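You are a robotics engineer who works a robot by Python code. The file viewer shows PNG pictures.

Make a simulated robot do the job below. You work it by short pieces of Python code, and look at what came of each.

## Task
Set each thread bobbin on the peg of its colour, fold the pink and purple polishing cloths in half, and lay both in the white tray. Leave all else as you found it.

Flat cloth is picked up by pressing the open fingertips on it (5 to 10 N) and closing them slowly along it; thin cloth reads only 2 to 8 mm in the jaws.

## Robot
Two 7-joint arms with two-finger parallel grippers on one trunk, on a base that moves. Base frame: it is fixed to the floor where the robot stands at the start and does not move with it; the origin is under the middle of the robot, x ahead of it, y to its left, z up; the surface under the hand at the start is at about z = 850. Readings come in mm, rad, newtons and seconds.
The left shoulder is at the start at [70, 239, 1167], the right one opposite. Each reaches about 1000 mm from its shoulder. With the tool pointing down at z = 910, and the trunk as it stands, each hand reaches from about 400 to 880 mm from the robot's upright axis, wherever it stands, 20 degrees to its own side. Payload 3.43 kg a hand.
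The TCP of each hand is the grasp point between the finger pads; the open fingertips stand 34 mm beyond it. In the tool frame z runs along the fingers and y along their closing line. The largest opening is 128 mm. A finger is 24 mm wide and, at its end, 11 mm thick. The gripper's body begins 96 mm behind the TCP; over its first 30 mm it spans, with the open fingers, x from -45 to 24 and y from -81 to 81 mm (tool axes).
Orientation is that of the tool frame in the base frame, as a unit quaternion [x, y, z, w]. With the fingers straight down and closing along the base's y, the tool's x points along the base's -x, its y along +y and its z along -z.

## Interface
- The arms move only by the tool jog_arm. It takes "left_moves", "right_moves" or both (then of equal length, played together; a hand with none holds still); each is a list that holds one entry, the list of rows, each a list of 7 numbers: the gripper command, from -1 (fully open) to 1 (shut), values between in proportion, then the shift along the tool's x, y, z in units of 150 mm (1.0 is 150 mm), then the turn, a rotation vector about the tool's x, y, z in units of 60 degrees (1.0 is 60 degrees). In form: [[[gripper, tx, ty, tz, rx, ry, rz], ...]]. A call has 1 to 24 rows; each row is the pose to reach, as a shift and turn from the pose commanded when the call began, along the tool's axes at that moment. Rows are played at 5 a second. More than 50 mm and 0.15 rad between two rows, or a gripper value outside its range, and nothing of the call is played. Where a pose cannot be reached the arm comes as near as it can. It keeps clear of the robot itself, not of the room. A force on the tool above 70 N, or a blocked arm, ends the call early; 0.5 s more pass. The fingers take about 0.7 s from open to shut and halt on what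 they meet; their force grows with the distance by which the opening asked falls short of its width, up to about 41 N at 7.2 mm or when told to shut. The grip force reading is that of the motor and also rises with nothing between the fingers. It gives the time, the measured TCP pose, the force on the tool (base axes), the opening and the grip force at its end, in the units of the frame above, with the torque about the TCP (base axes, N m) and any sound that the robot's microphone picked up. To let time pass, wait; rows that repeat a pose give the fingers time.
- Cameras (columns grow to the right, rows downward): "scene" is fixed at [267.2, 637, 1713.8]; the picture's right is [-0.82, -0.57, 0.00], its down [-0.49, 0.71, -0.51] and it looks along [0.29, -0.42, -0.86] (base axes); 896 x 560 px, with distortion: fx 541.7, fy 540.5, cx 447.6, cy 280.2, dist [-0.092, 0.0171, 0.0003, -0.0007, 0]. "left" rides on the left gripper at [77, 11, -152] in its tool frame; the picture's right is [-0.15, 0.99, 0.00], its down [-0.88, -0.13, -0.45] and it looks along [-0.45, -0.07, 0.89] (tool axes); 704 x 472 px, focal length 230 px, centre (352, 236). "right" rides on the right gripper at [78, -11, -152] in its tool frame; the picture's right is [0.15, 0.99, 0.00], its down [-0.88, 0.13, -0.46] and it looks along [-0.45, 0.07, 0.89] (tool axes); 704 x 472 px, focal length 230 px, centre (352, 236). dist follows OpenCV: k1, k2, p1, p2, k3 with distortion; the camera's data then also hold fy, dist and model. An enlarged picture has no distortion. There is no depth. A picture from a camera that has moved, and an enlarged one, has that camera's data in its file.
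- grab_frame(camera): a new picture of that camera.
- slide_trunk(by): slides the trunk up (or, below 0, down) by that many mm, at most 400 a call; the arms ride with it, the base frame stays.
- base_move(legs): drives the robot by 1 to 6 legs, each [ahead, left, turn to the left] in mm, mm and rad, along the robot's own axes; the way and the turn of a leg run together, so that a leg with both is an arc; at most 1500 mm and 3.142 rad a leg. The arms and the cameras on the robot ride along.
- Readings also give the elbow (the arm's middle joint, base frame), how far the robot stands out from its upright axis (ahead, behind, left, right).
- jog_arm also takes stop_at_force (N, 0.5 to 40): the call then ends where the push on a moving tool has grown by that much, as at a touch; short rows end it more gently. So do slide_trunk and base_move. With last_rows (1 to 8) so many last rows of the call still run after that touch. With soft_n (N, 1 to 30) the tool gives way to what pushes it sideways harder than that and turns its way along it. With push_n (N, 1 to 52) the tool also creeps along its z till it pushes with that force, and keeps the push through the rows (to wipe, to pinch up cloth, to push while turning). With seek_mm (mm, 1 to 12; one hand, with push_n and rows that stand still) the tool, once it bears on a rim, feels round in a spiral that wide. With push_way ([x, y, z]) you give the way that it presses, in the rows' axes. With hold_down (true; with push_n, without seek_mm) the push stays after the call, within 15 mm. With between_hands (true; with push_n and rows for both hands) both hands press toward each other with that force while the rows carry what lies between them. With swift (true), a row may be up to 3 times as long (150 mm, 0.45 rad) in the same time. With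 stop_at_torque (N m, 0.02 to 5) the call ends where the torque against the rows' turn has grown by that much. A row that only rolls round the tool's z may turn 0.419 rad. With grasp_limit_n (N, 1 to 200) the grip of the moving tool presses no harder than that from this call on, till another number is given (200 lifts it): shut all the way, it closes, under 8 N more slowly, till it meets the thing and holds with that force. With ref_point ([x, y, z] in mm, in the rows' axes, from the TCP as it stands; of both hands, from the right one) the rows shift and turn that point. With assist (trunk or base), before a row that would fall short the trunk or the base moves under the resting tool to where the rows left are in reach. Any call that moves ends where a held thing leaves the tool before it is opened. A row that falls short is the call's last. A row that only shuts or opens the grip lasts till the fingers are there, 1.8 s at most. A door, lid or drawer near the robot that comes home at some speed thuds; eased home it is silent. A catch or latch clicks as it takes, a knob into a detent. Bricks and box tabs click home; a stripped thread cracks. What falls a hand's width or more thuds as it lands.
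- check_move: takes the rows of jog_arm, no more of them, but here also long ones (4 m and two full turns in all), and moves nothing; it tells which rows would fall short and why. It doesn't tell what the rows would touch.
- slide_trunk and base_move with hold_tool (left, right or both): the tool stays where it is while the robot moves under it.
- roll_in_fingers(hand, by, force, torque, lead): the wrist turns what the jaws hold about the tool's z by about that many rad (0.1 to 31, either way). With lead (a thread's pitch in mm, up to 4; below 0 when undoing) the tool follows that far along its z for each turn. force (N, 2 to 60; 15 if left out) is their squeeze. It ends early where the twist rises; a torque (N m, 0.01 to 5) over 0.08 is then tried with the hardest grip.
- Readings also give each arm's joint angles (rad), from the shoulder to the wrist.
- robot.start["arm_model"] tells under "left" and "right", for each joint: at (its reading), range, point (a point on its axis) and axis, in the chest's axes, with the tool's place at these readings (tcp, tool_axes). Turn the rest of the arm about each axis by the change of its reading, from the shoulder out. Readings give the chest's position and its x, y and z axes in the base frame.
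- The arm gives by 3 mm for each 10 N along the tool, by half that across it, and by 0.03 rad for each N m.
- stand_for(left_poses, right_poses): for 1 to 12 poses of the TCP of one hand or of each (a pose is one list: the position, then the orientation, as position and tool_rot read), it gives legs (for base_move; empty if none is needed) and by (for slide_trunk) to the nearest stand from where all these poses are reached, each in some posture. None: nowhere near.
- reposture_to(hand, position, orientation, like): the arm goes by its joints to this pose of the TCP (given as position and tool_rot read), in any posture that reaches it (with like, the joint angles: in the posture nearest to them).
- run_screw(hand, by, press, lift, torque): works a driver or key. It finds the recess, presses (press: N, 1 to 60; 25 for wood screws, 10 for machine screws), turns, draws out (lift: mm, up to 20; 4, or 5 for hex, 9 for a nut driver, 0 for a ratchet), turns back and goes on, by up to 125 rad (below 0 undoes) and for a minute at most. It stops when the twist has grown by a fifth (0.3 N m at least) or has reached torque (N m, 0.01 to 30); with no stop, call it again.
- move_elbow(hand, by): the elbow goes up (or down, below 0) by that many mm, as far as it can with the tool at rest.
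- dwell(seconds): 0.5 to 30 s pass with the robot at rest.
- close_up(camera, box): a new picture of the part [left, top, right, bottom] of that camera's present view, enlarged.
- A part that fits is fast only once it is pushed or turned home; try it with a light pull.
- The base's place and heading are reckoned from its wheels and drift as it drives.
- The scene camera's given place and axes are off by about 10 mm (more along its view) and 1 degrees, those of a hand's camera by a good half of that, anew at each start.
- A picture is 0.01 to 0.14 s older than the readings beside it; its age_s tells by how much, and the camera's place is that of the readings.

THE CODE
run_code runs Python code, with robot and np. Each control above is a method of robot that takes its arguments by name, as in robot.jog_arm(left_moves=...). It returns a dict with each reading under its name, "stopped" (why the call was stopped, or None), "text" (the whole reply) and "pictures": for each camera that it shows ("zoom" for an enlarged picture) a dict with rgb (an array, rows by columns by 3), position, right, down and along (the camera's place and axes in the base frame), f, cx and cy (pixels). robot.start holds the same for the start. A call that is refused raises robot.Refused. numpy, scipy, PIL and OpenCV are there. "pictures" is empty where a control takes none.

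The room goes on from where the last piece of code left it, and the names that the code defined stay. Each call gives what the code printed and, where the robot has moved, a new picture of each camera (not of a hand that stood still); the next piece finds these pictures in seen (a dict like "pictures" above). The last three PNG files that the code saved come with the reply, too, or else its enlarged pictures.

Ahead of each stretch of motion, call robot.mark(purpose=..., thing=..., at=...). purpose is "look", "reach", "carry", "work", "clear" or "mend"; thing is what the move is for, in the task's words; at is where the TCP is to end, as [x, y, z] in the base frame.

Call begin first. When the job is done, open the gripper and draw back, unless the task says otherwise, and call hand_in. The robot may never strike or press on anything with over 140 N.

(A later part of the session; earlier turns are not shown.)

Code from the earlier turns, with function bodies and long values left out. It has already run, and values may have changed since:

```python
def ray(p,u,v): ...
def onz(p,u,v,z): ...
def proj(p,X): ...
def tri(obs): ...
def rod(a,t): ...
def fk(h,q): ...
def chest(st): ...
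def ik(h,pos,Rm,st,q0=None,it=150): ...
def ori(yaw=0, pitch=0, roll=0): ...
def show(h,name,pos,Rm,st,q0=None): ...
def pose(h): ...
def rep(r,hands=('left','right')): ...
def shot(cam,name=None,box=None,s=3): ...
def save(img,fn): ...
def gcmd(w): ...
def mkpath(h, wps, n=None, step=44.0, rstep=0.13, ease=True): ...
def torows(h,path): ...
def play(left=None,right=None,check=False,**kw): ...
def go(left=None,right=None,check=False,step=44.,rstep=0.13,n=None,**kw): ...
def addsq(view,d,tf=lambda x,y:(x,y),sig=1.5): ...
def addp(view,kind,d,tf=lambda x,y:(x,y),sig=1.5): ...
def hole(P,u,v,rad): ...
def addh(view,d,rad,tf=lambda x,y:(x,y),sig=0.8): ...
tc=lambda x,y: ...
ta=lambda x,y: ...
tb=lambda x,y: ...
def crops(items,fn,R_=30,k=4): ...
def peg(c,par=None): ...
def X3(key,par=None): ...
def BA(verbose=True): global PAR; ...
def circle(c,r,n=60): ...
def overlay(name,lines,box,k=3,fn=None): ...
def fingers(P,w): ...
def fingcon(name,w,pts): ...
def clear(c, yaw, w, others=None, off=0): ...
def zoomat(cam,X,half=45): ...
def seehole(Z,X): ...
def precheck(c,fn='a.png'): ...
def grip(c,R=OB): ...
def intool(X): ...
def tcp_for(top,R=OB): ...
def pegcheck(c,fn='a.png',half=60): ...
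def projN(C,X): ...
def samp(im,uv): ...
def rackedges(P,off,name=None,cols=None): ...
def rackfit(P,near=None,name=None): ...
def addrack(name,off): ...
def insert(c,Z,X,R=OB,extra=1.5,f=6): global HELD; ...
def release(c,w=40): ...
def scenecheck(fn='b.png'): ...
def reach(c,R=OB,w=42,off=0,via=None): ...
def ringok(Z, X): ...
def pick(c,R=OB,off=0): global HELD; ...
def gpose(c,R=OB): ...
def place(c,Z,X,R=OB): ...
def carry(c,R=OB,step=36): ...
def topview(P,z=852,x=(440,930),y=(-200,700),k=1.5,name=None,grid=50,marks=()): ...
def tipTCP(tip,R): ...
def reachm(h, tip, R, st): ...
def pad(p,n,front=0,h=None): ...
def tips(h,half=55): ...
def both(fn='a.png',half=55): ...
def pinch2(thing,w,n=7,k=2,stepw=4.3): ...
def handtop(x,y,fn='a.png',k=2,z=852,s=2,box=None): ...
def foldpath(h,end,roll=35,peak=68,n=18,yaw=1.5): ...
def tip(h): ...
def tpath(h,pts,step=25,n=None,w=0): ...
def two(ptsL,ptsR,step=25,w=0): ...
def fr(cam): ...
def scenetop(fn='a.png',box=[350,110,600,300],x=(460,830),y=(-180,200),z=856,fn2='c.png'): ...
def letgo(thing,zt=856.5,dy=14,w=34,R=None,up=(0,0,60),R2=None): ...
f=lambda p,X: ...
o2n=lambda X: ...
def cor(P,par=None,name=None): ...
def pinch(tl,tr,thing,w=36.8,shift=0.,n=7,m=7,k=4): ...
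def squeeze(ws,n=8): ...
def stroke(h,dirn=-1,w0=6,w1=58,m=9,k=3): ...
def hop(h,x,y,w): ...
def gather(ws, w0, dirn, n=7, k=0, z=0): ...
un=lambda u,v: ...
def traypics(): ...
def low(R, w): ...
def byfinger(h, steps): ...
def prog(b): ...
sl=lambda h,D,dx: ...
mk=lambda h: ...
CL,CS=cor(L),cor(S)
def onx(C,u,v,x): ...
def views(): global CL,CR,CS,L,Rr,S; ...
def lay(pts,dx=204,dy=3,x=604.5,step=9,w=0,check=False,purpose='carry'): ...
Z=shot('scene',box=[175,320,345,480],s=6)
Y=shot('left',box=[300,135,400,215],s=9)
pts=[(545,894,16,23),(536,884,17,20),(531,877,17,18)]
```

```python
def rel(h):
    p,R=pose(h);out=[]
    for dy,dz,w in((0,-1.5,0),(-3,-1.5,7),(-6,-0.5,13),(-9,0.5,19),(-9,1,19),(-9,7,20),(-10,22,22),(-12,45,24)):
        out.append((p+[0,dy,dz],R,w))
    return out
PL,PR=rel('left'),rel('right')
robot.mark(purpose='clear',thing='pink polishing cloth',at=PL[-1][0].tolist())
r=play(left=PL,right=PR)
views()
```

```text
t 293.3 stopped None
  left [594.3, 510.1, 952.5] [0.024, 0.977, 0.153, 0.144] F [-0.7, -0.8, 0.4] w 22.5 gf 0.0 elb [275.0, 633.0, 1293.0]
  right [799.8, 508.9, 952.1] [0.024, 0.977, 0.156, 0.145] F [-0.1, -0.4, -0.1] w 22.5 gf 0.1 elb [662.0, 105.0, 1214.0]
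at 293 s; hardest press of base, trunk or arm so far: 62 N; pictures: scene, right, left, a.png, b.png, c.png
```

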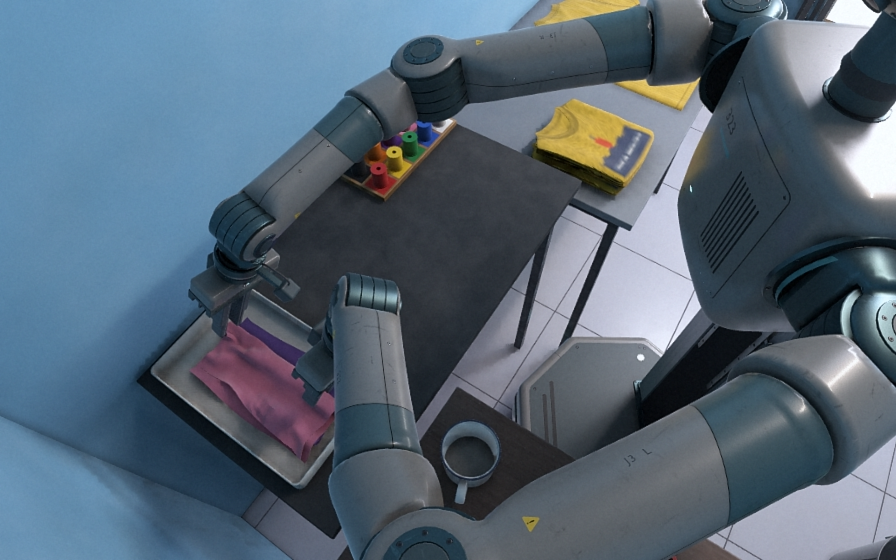

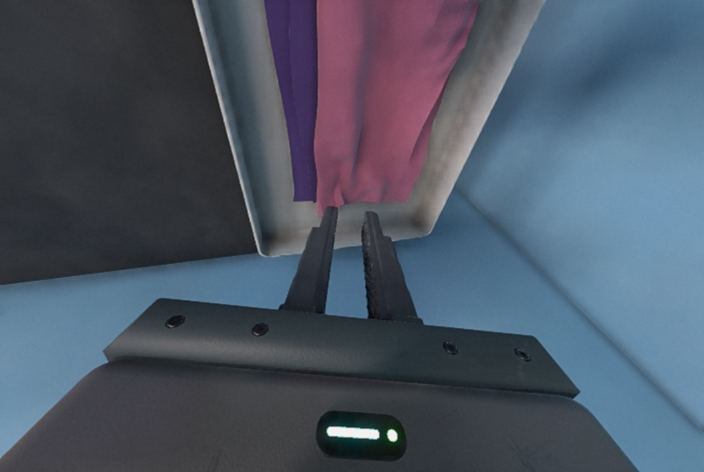

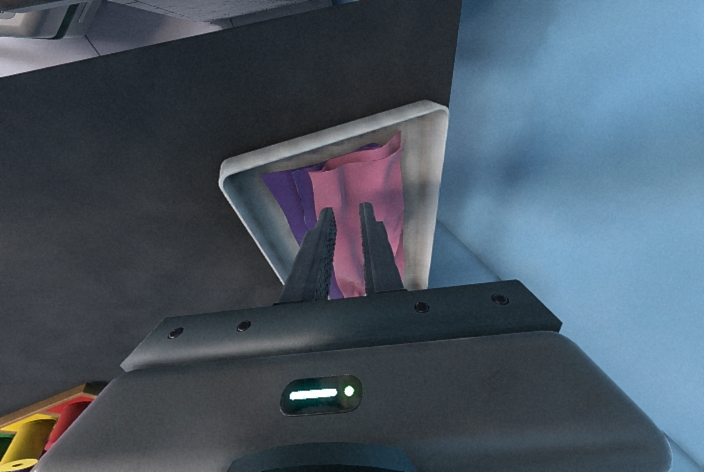

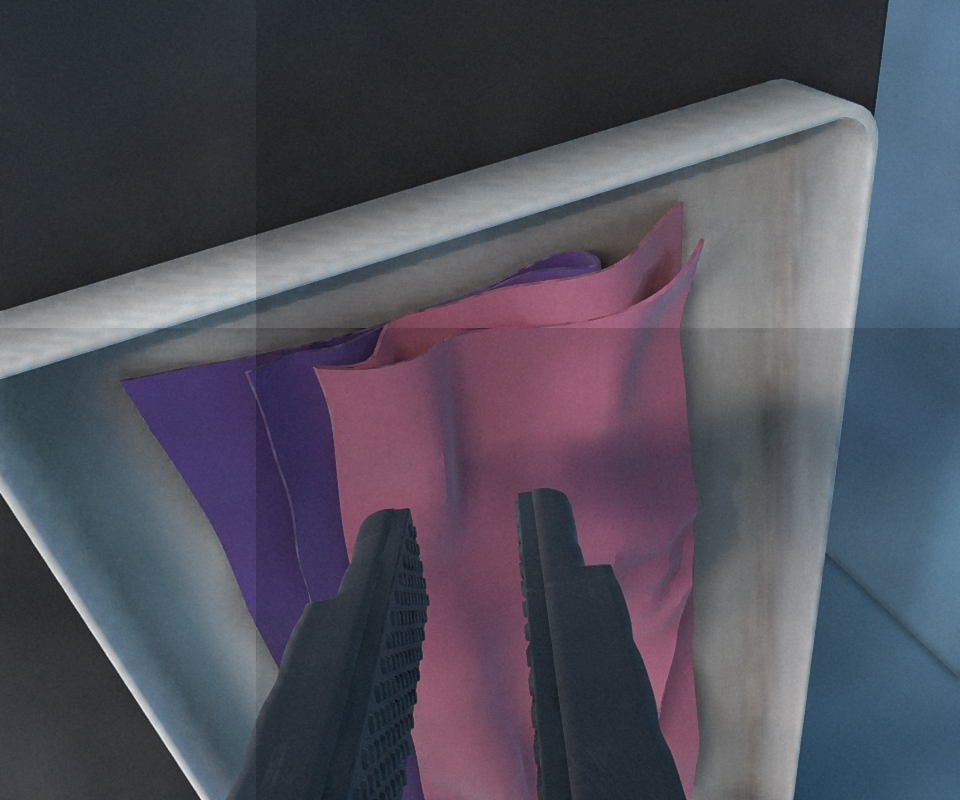

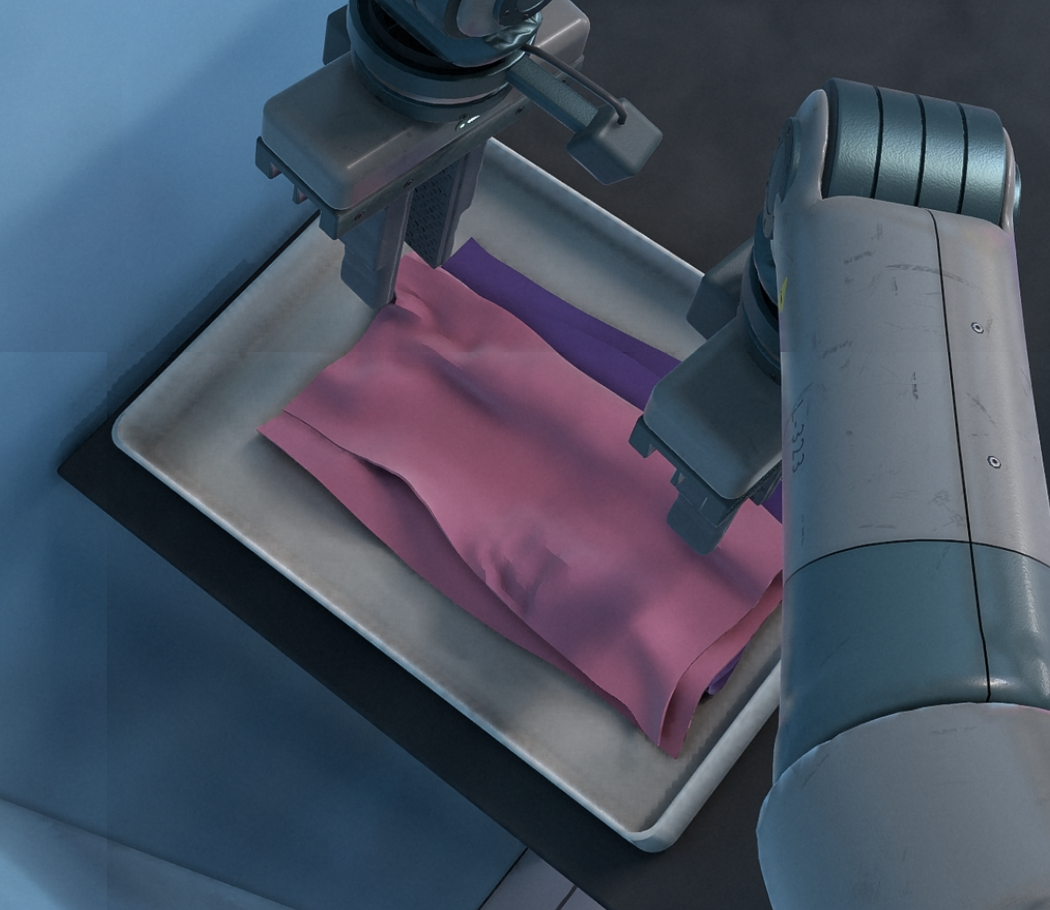

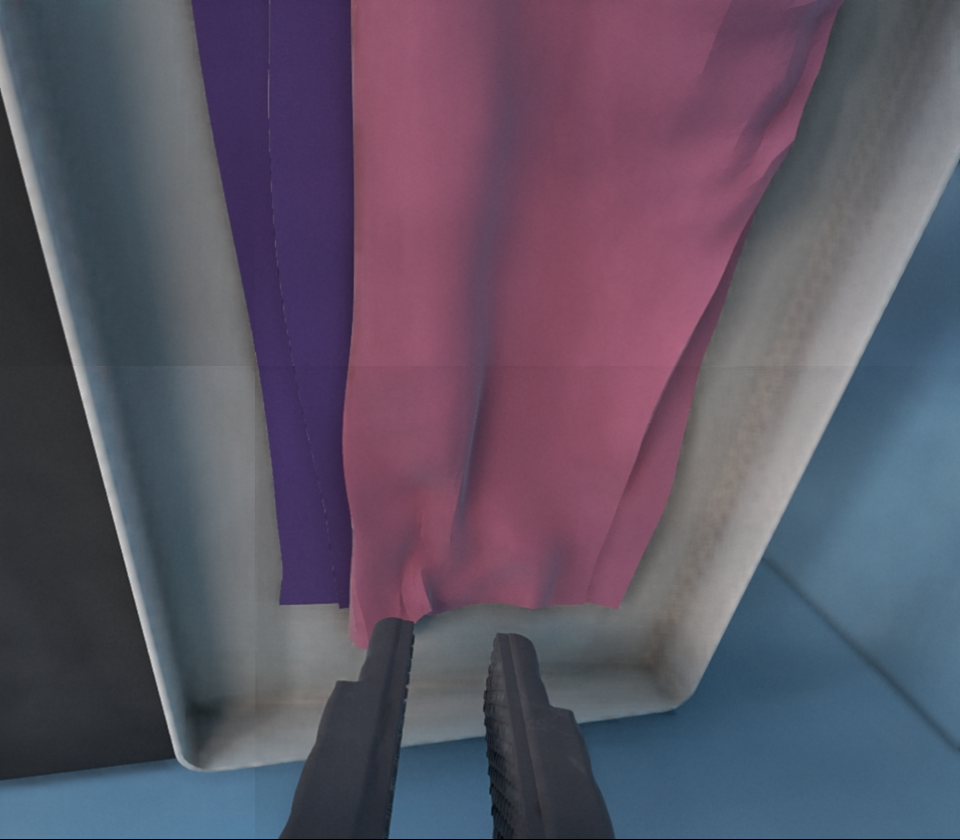

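```python
handtop((520,900),(410,670),fn='b.png',z=860,k=2.4,s=3)
S=shot('scene',box=[130,250,420,510],s=4)
save(topview(S,z=860,x=(520,900),y=(410,670),k=2.6),'a.png')
print('near corners',tri([(CL,682,202),(CS,675,758)]),tri([(CL,702,240),(CS,660,741)]))
print('far corners',tri([(CR,620,607),(CS,258,430)]),tri([(CR,590,603),(CS,284,410)]))
print('purple near bottom/top',onz(CL,120,380,856),onz(CL,248,372,859),'far',onz(CR,280,604,856),onz(CR,340,607,859))
print('pink crease',onz(CL,314,367,866),onz(CR,352,200,864),onz(CR,343,440,864),onz(CR,355,645,866))
```

```text
near corners (array([569.7, 608.1, 854.6]), [0.1, 0.1]) (array([575.4, 606.8, 867.6]), [0.1, 0.1])
far corners (array([836. , 608.9, 867.4]), [0.6, 0.6]) (array([833.6, 594.8, 866.8]), [0.4, 0.4])
purple near bottom/top [572.7 456.8 856. ] [578.5 486.  859. ] far [834.1 474.9 856. ] [834.8 496.1 859. ]
pink crease [578.8 501.4 866. ] [710.8 496.1 864. ] [769.5 495.1 864. ] [847.6 500.8 866. ]
at 293 s; hardest press of base, trunk or arm so far: 62 N; pictures: b.png, a.png
```

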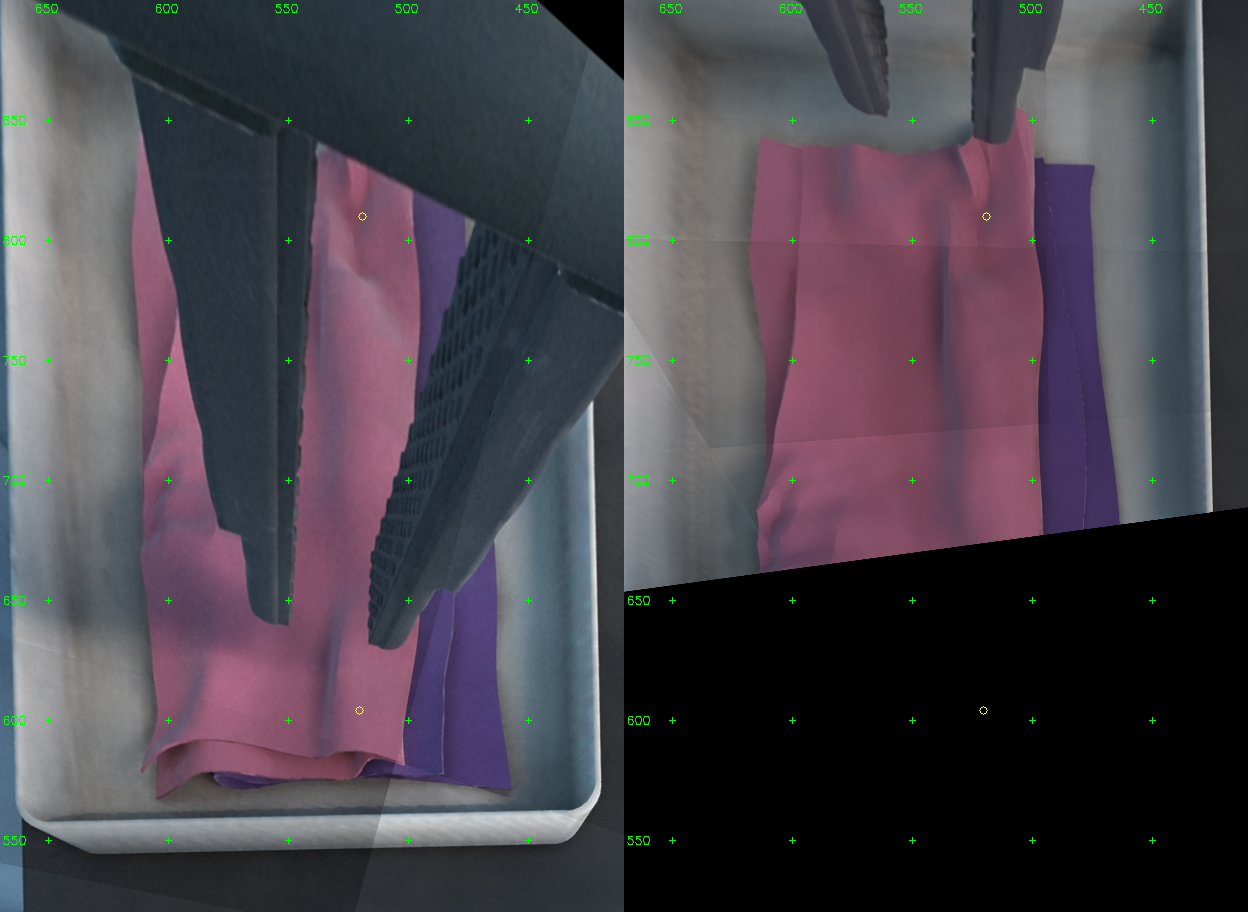

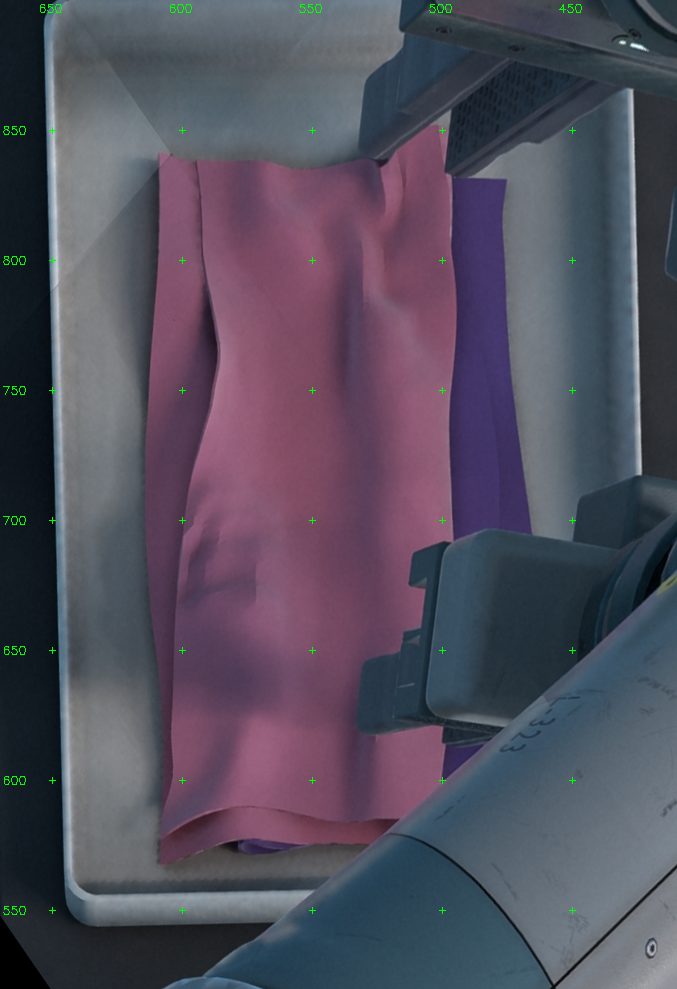

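```python
wl=[(np.array([580,485,1030.]),ori(0,12,14),70),(np.array([520,380,1090.]),ori(10,5,5),128)]
wr=[(np.array([778,470,1030.]),ori(0,12,14),70),(np.array([640,130,1090.]),ori(10,5,5),128)]
go(left=wl,right=wr,check=True)
robot.mark(purpose='clear',thing='white tray',at=[520,380,1090])
r=go(left=wl,right=wr,step=38)
save(shot('scene',s=2)['rgb'],'a.png')
save(shot('scene',box=[130,260,400,500],s=4)['rgb'],'b.png')
save(shot('scene',box=[320,90,480,215],s=6)['rgb'],'c.png')
```

```text
every row is in reach
t 297.6 stopped None
  left [519.5, 379.5, 1090.0] [-0.086, 0.994, 0.05, 0.04] F [0.2, -0.5, 0.2] w 125.4 gf 0.0 elb [289.0, 613.0, 1379.0]
  right [640.0, 129.7, 1090.2] [-0.084, 0.995, 0.046, 0.039] F [0.9, 0.1, 0.3] w 127.8 gf 0.2 elb [740.0, -210.0, 1294.0]
at 298 s; hardest press of base, trunk or arm so far: 62 N; pictures: scene, right, left, a.png, b.png, c.png
```

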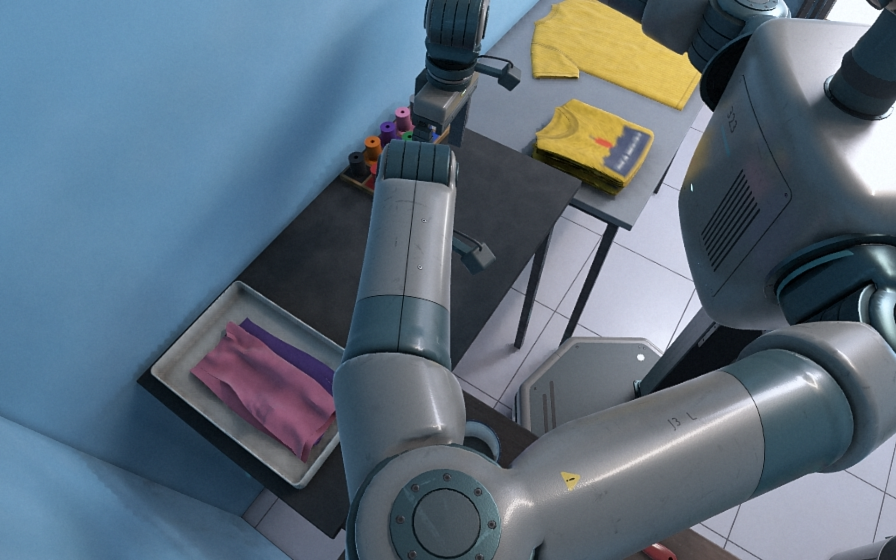

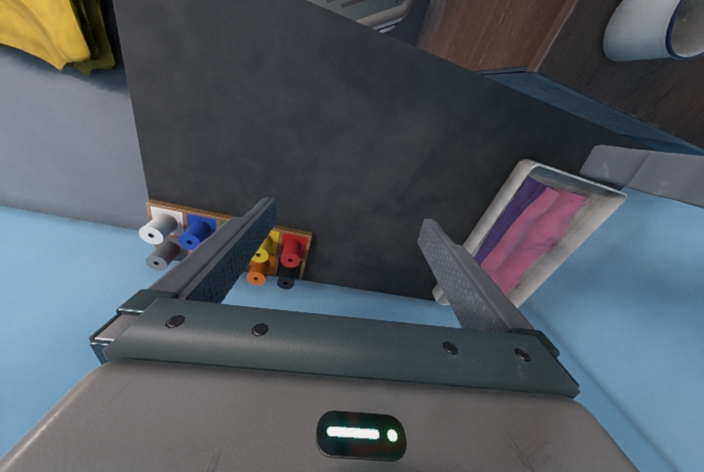

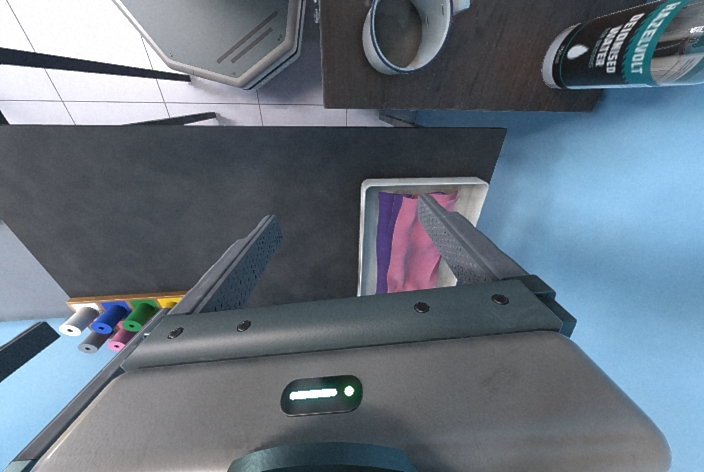

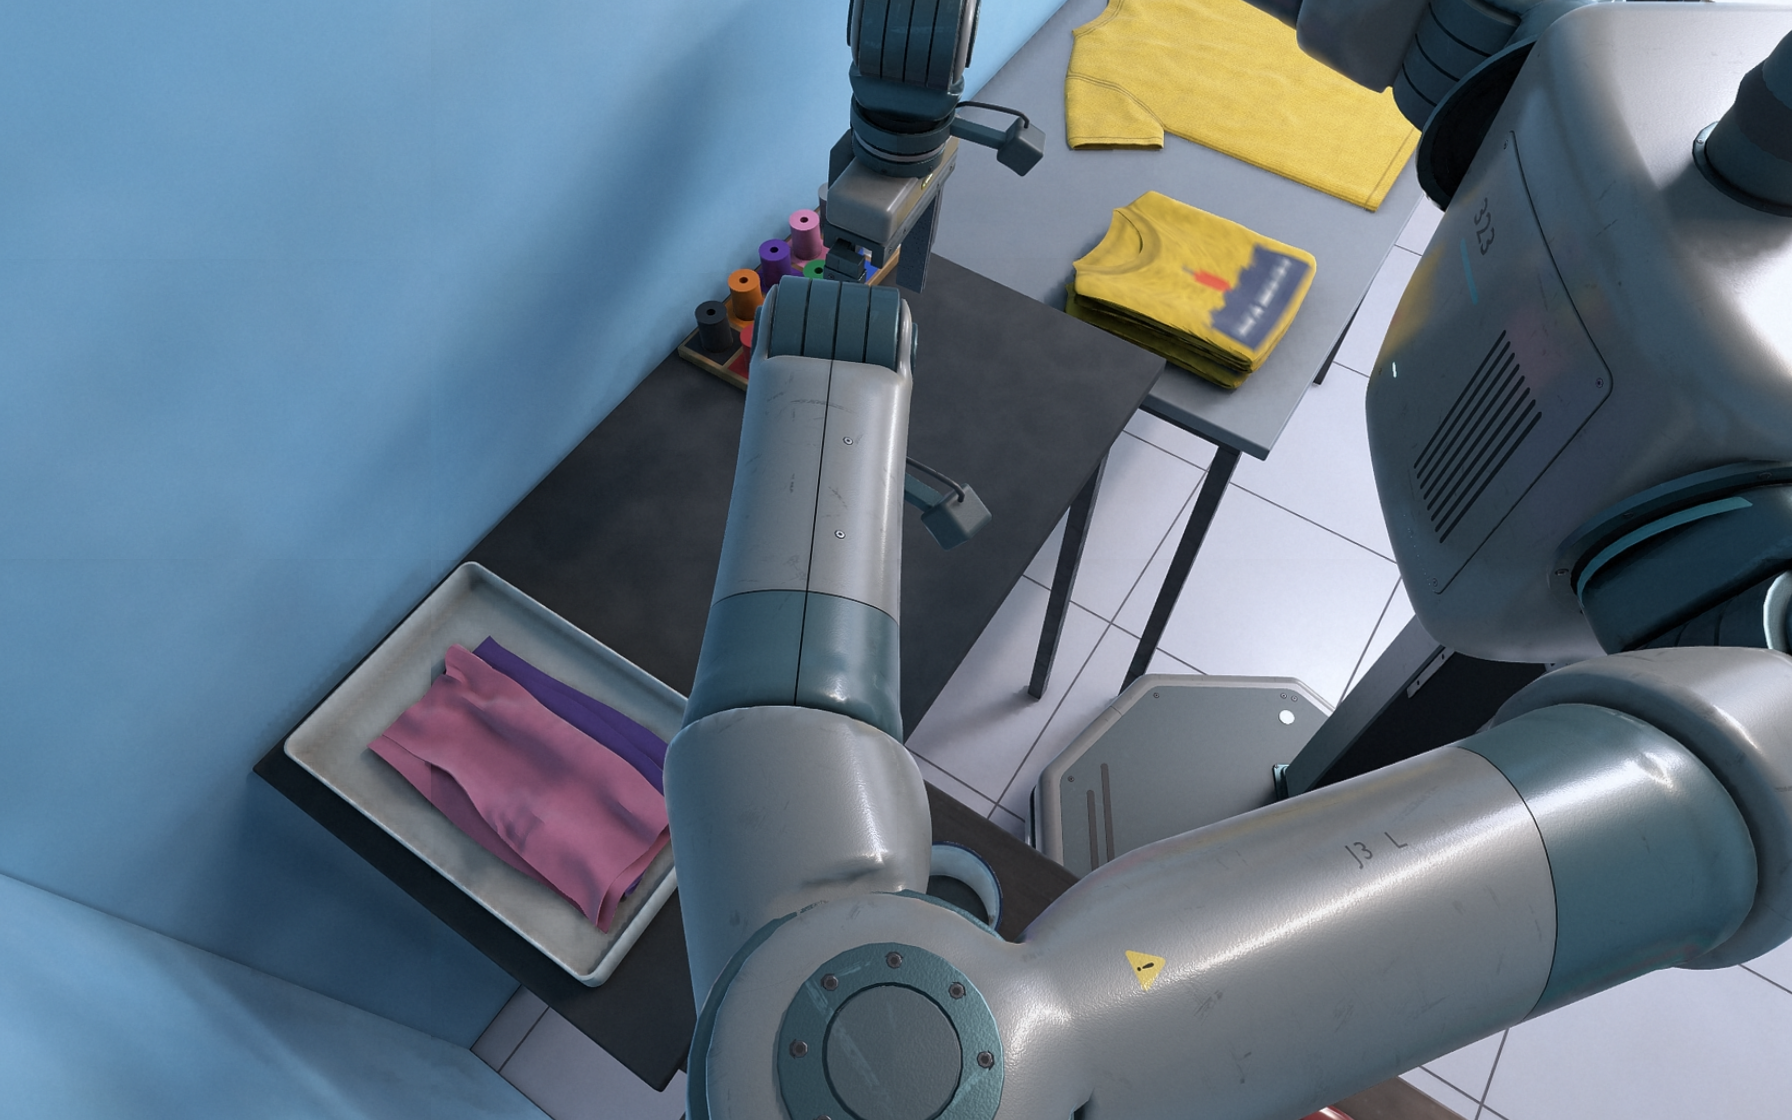

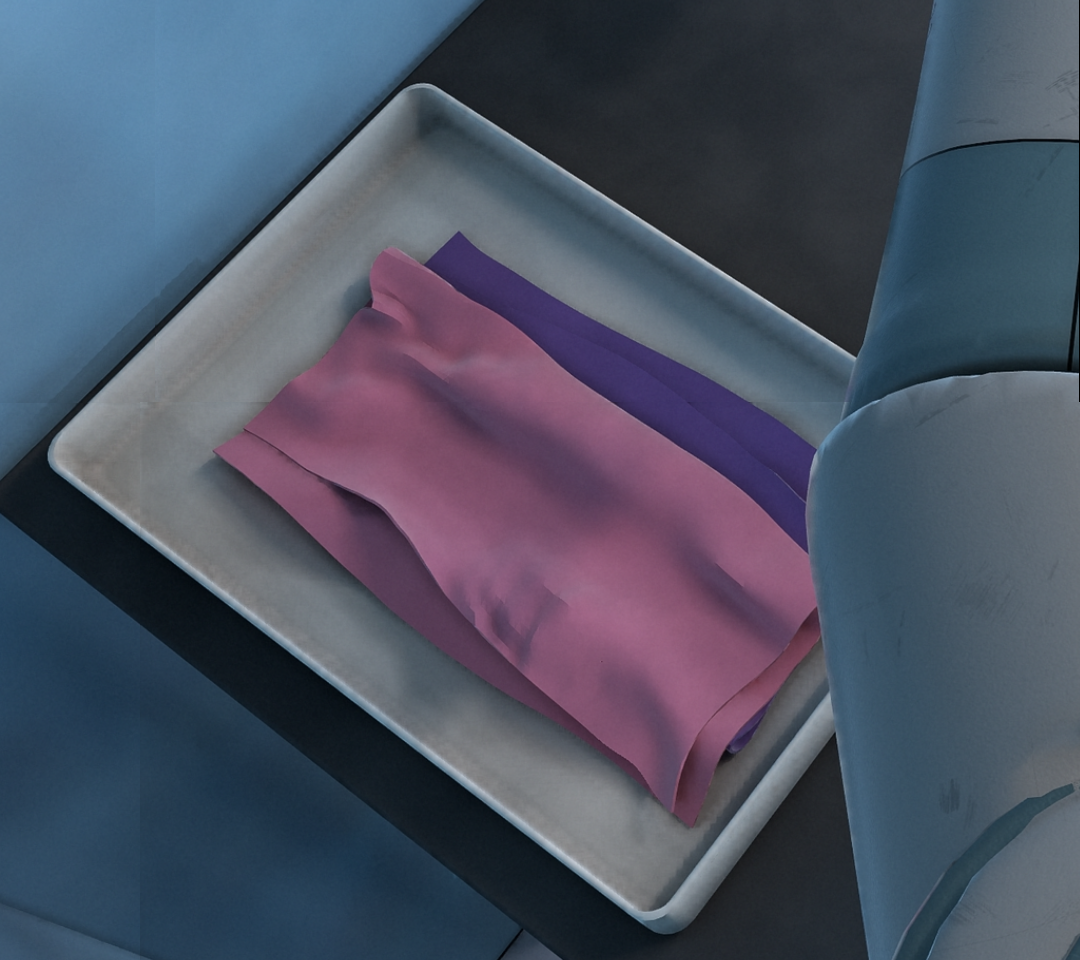

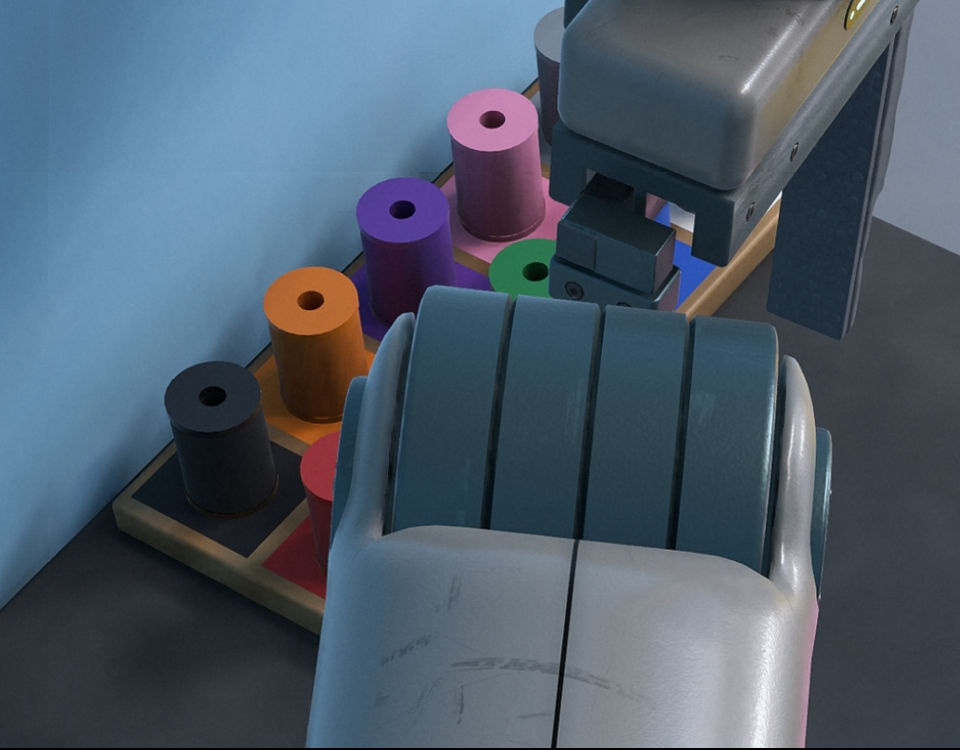

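```python
a=shot('right',box=[130,185,330,300],s=5)['rgb'][::-1,::-1];b=shot('left',box=[40,275,210,375],s=5)['rgb'][::-1,::-1]
H=max(a.shape[0],b.shape[0]);pad=lambda i:np.vstack([i,np.zeros((H-i.shape[0],i.shape[1],3),np.uint8)])
save(np.hstack([pad(a),pad(b)]),'a.png')
save(np.hstack([robot.start['pictures']['scene']['rgb'],robot.grab_frame(camera='scene')['pictures']['scene']['rgb']]),'b.png')
```

```text
at 298 s; hardest press of base, trunk or arm so far: 62 N; pictures: a.png, b.png
```

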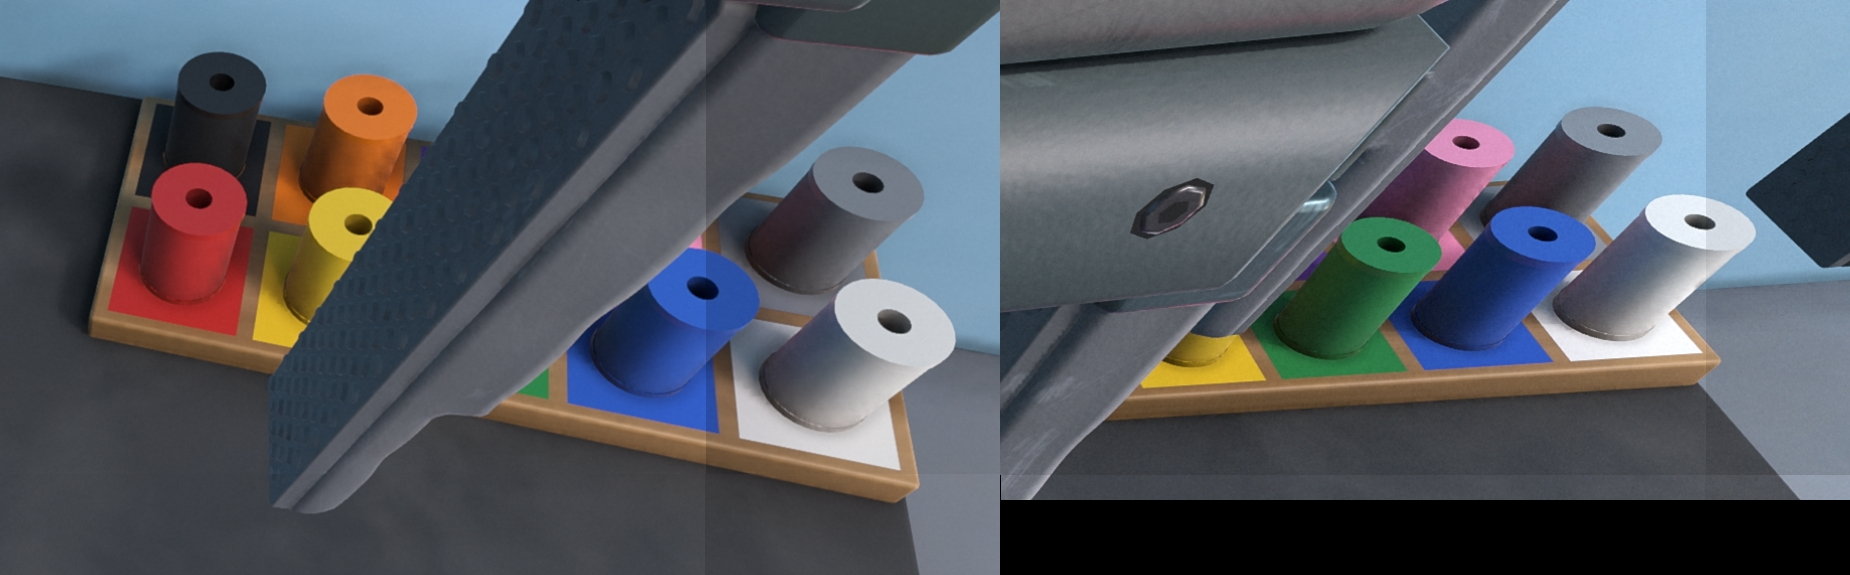

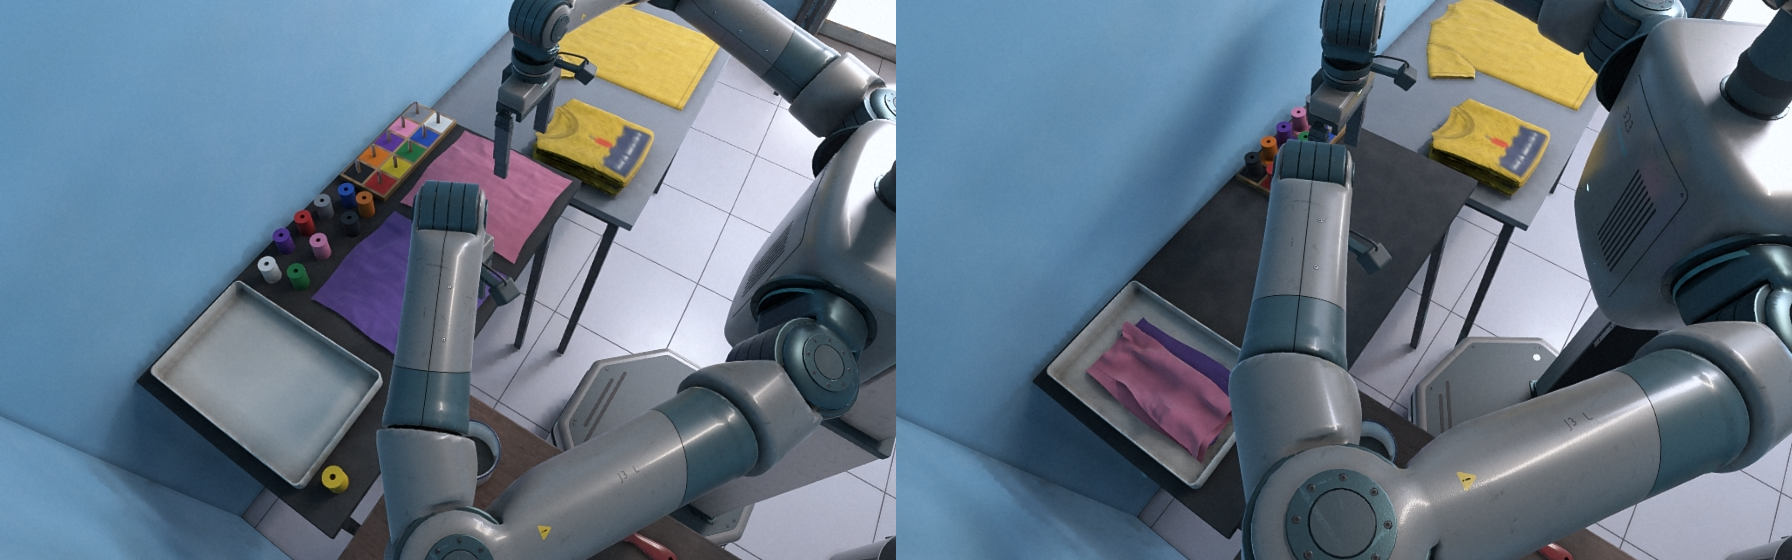

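Request:
hand_in()

```text
Handed in.
```

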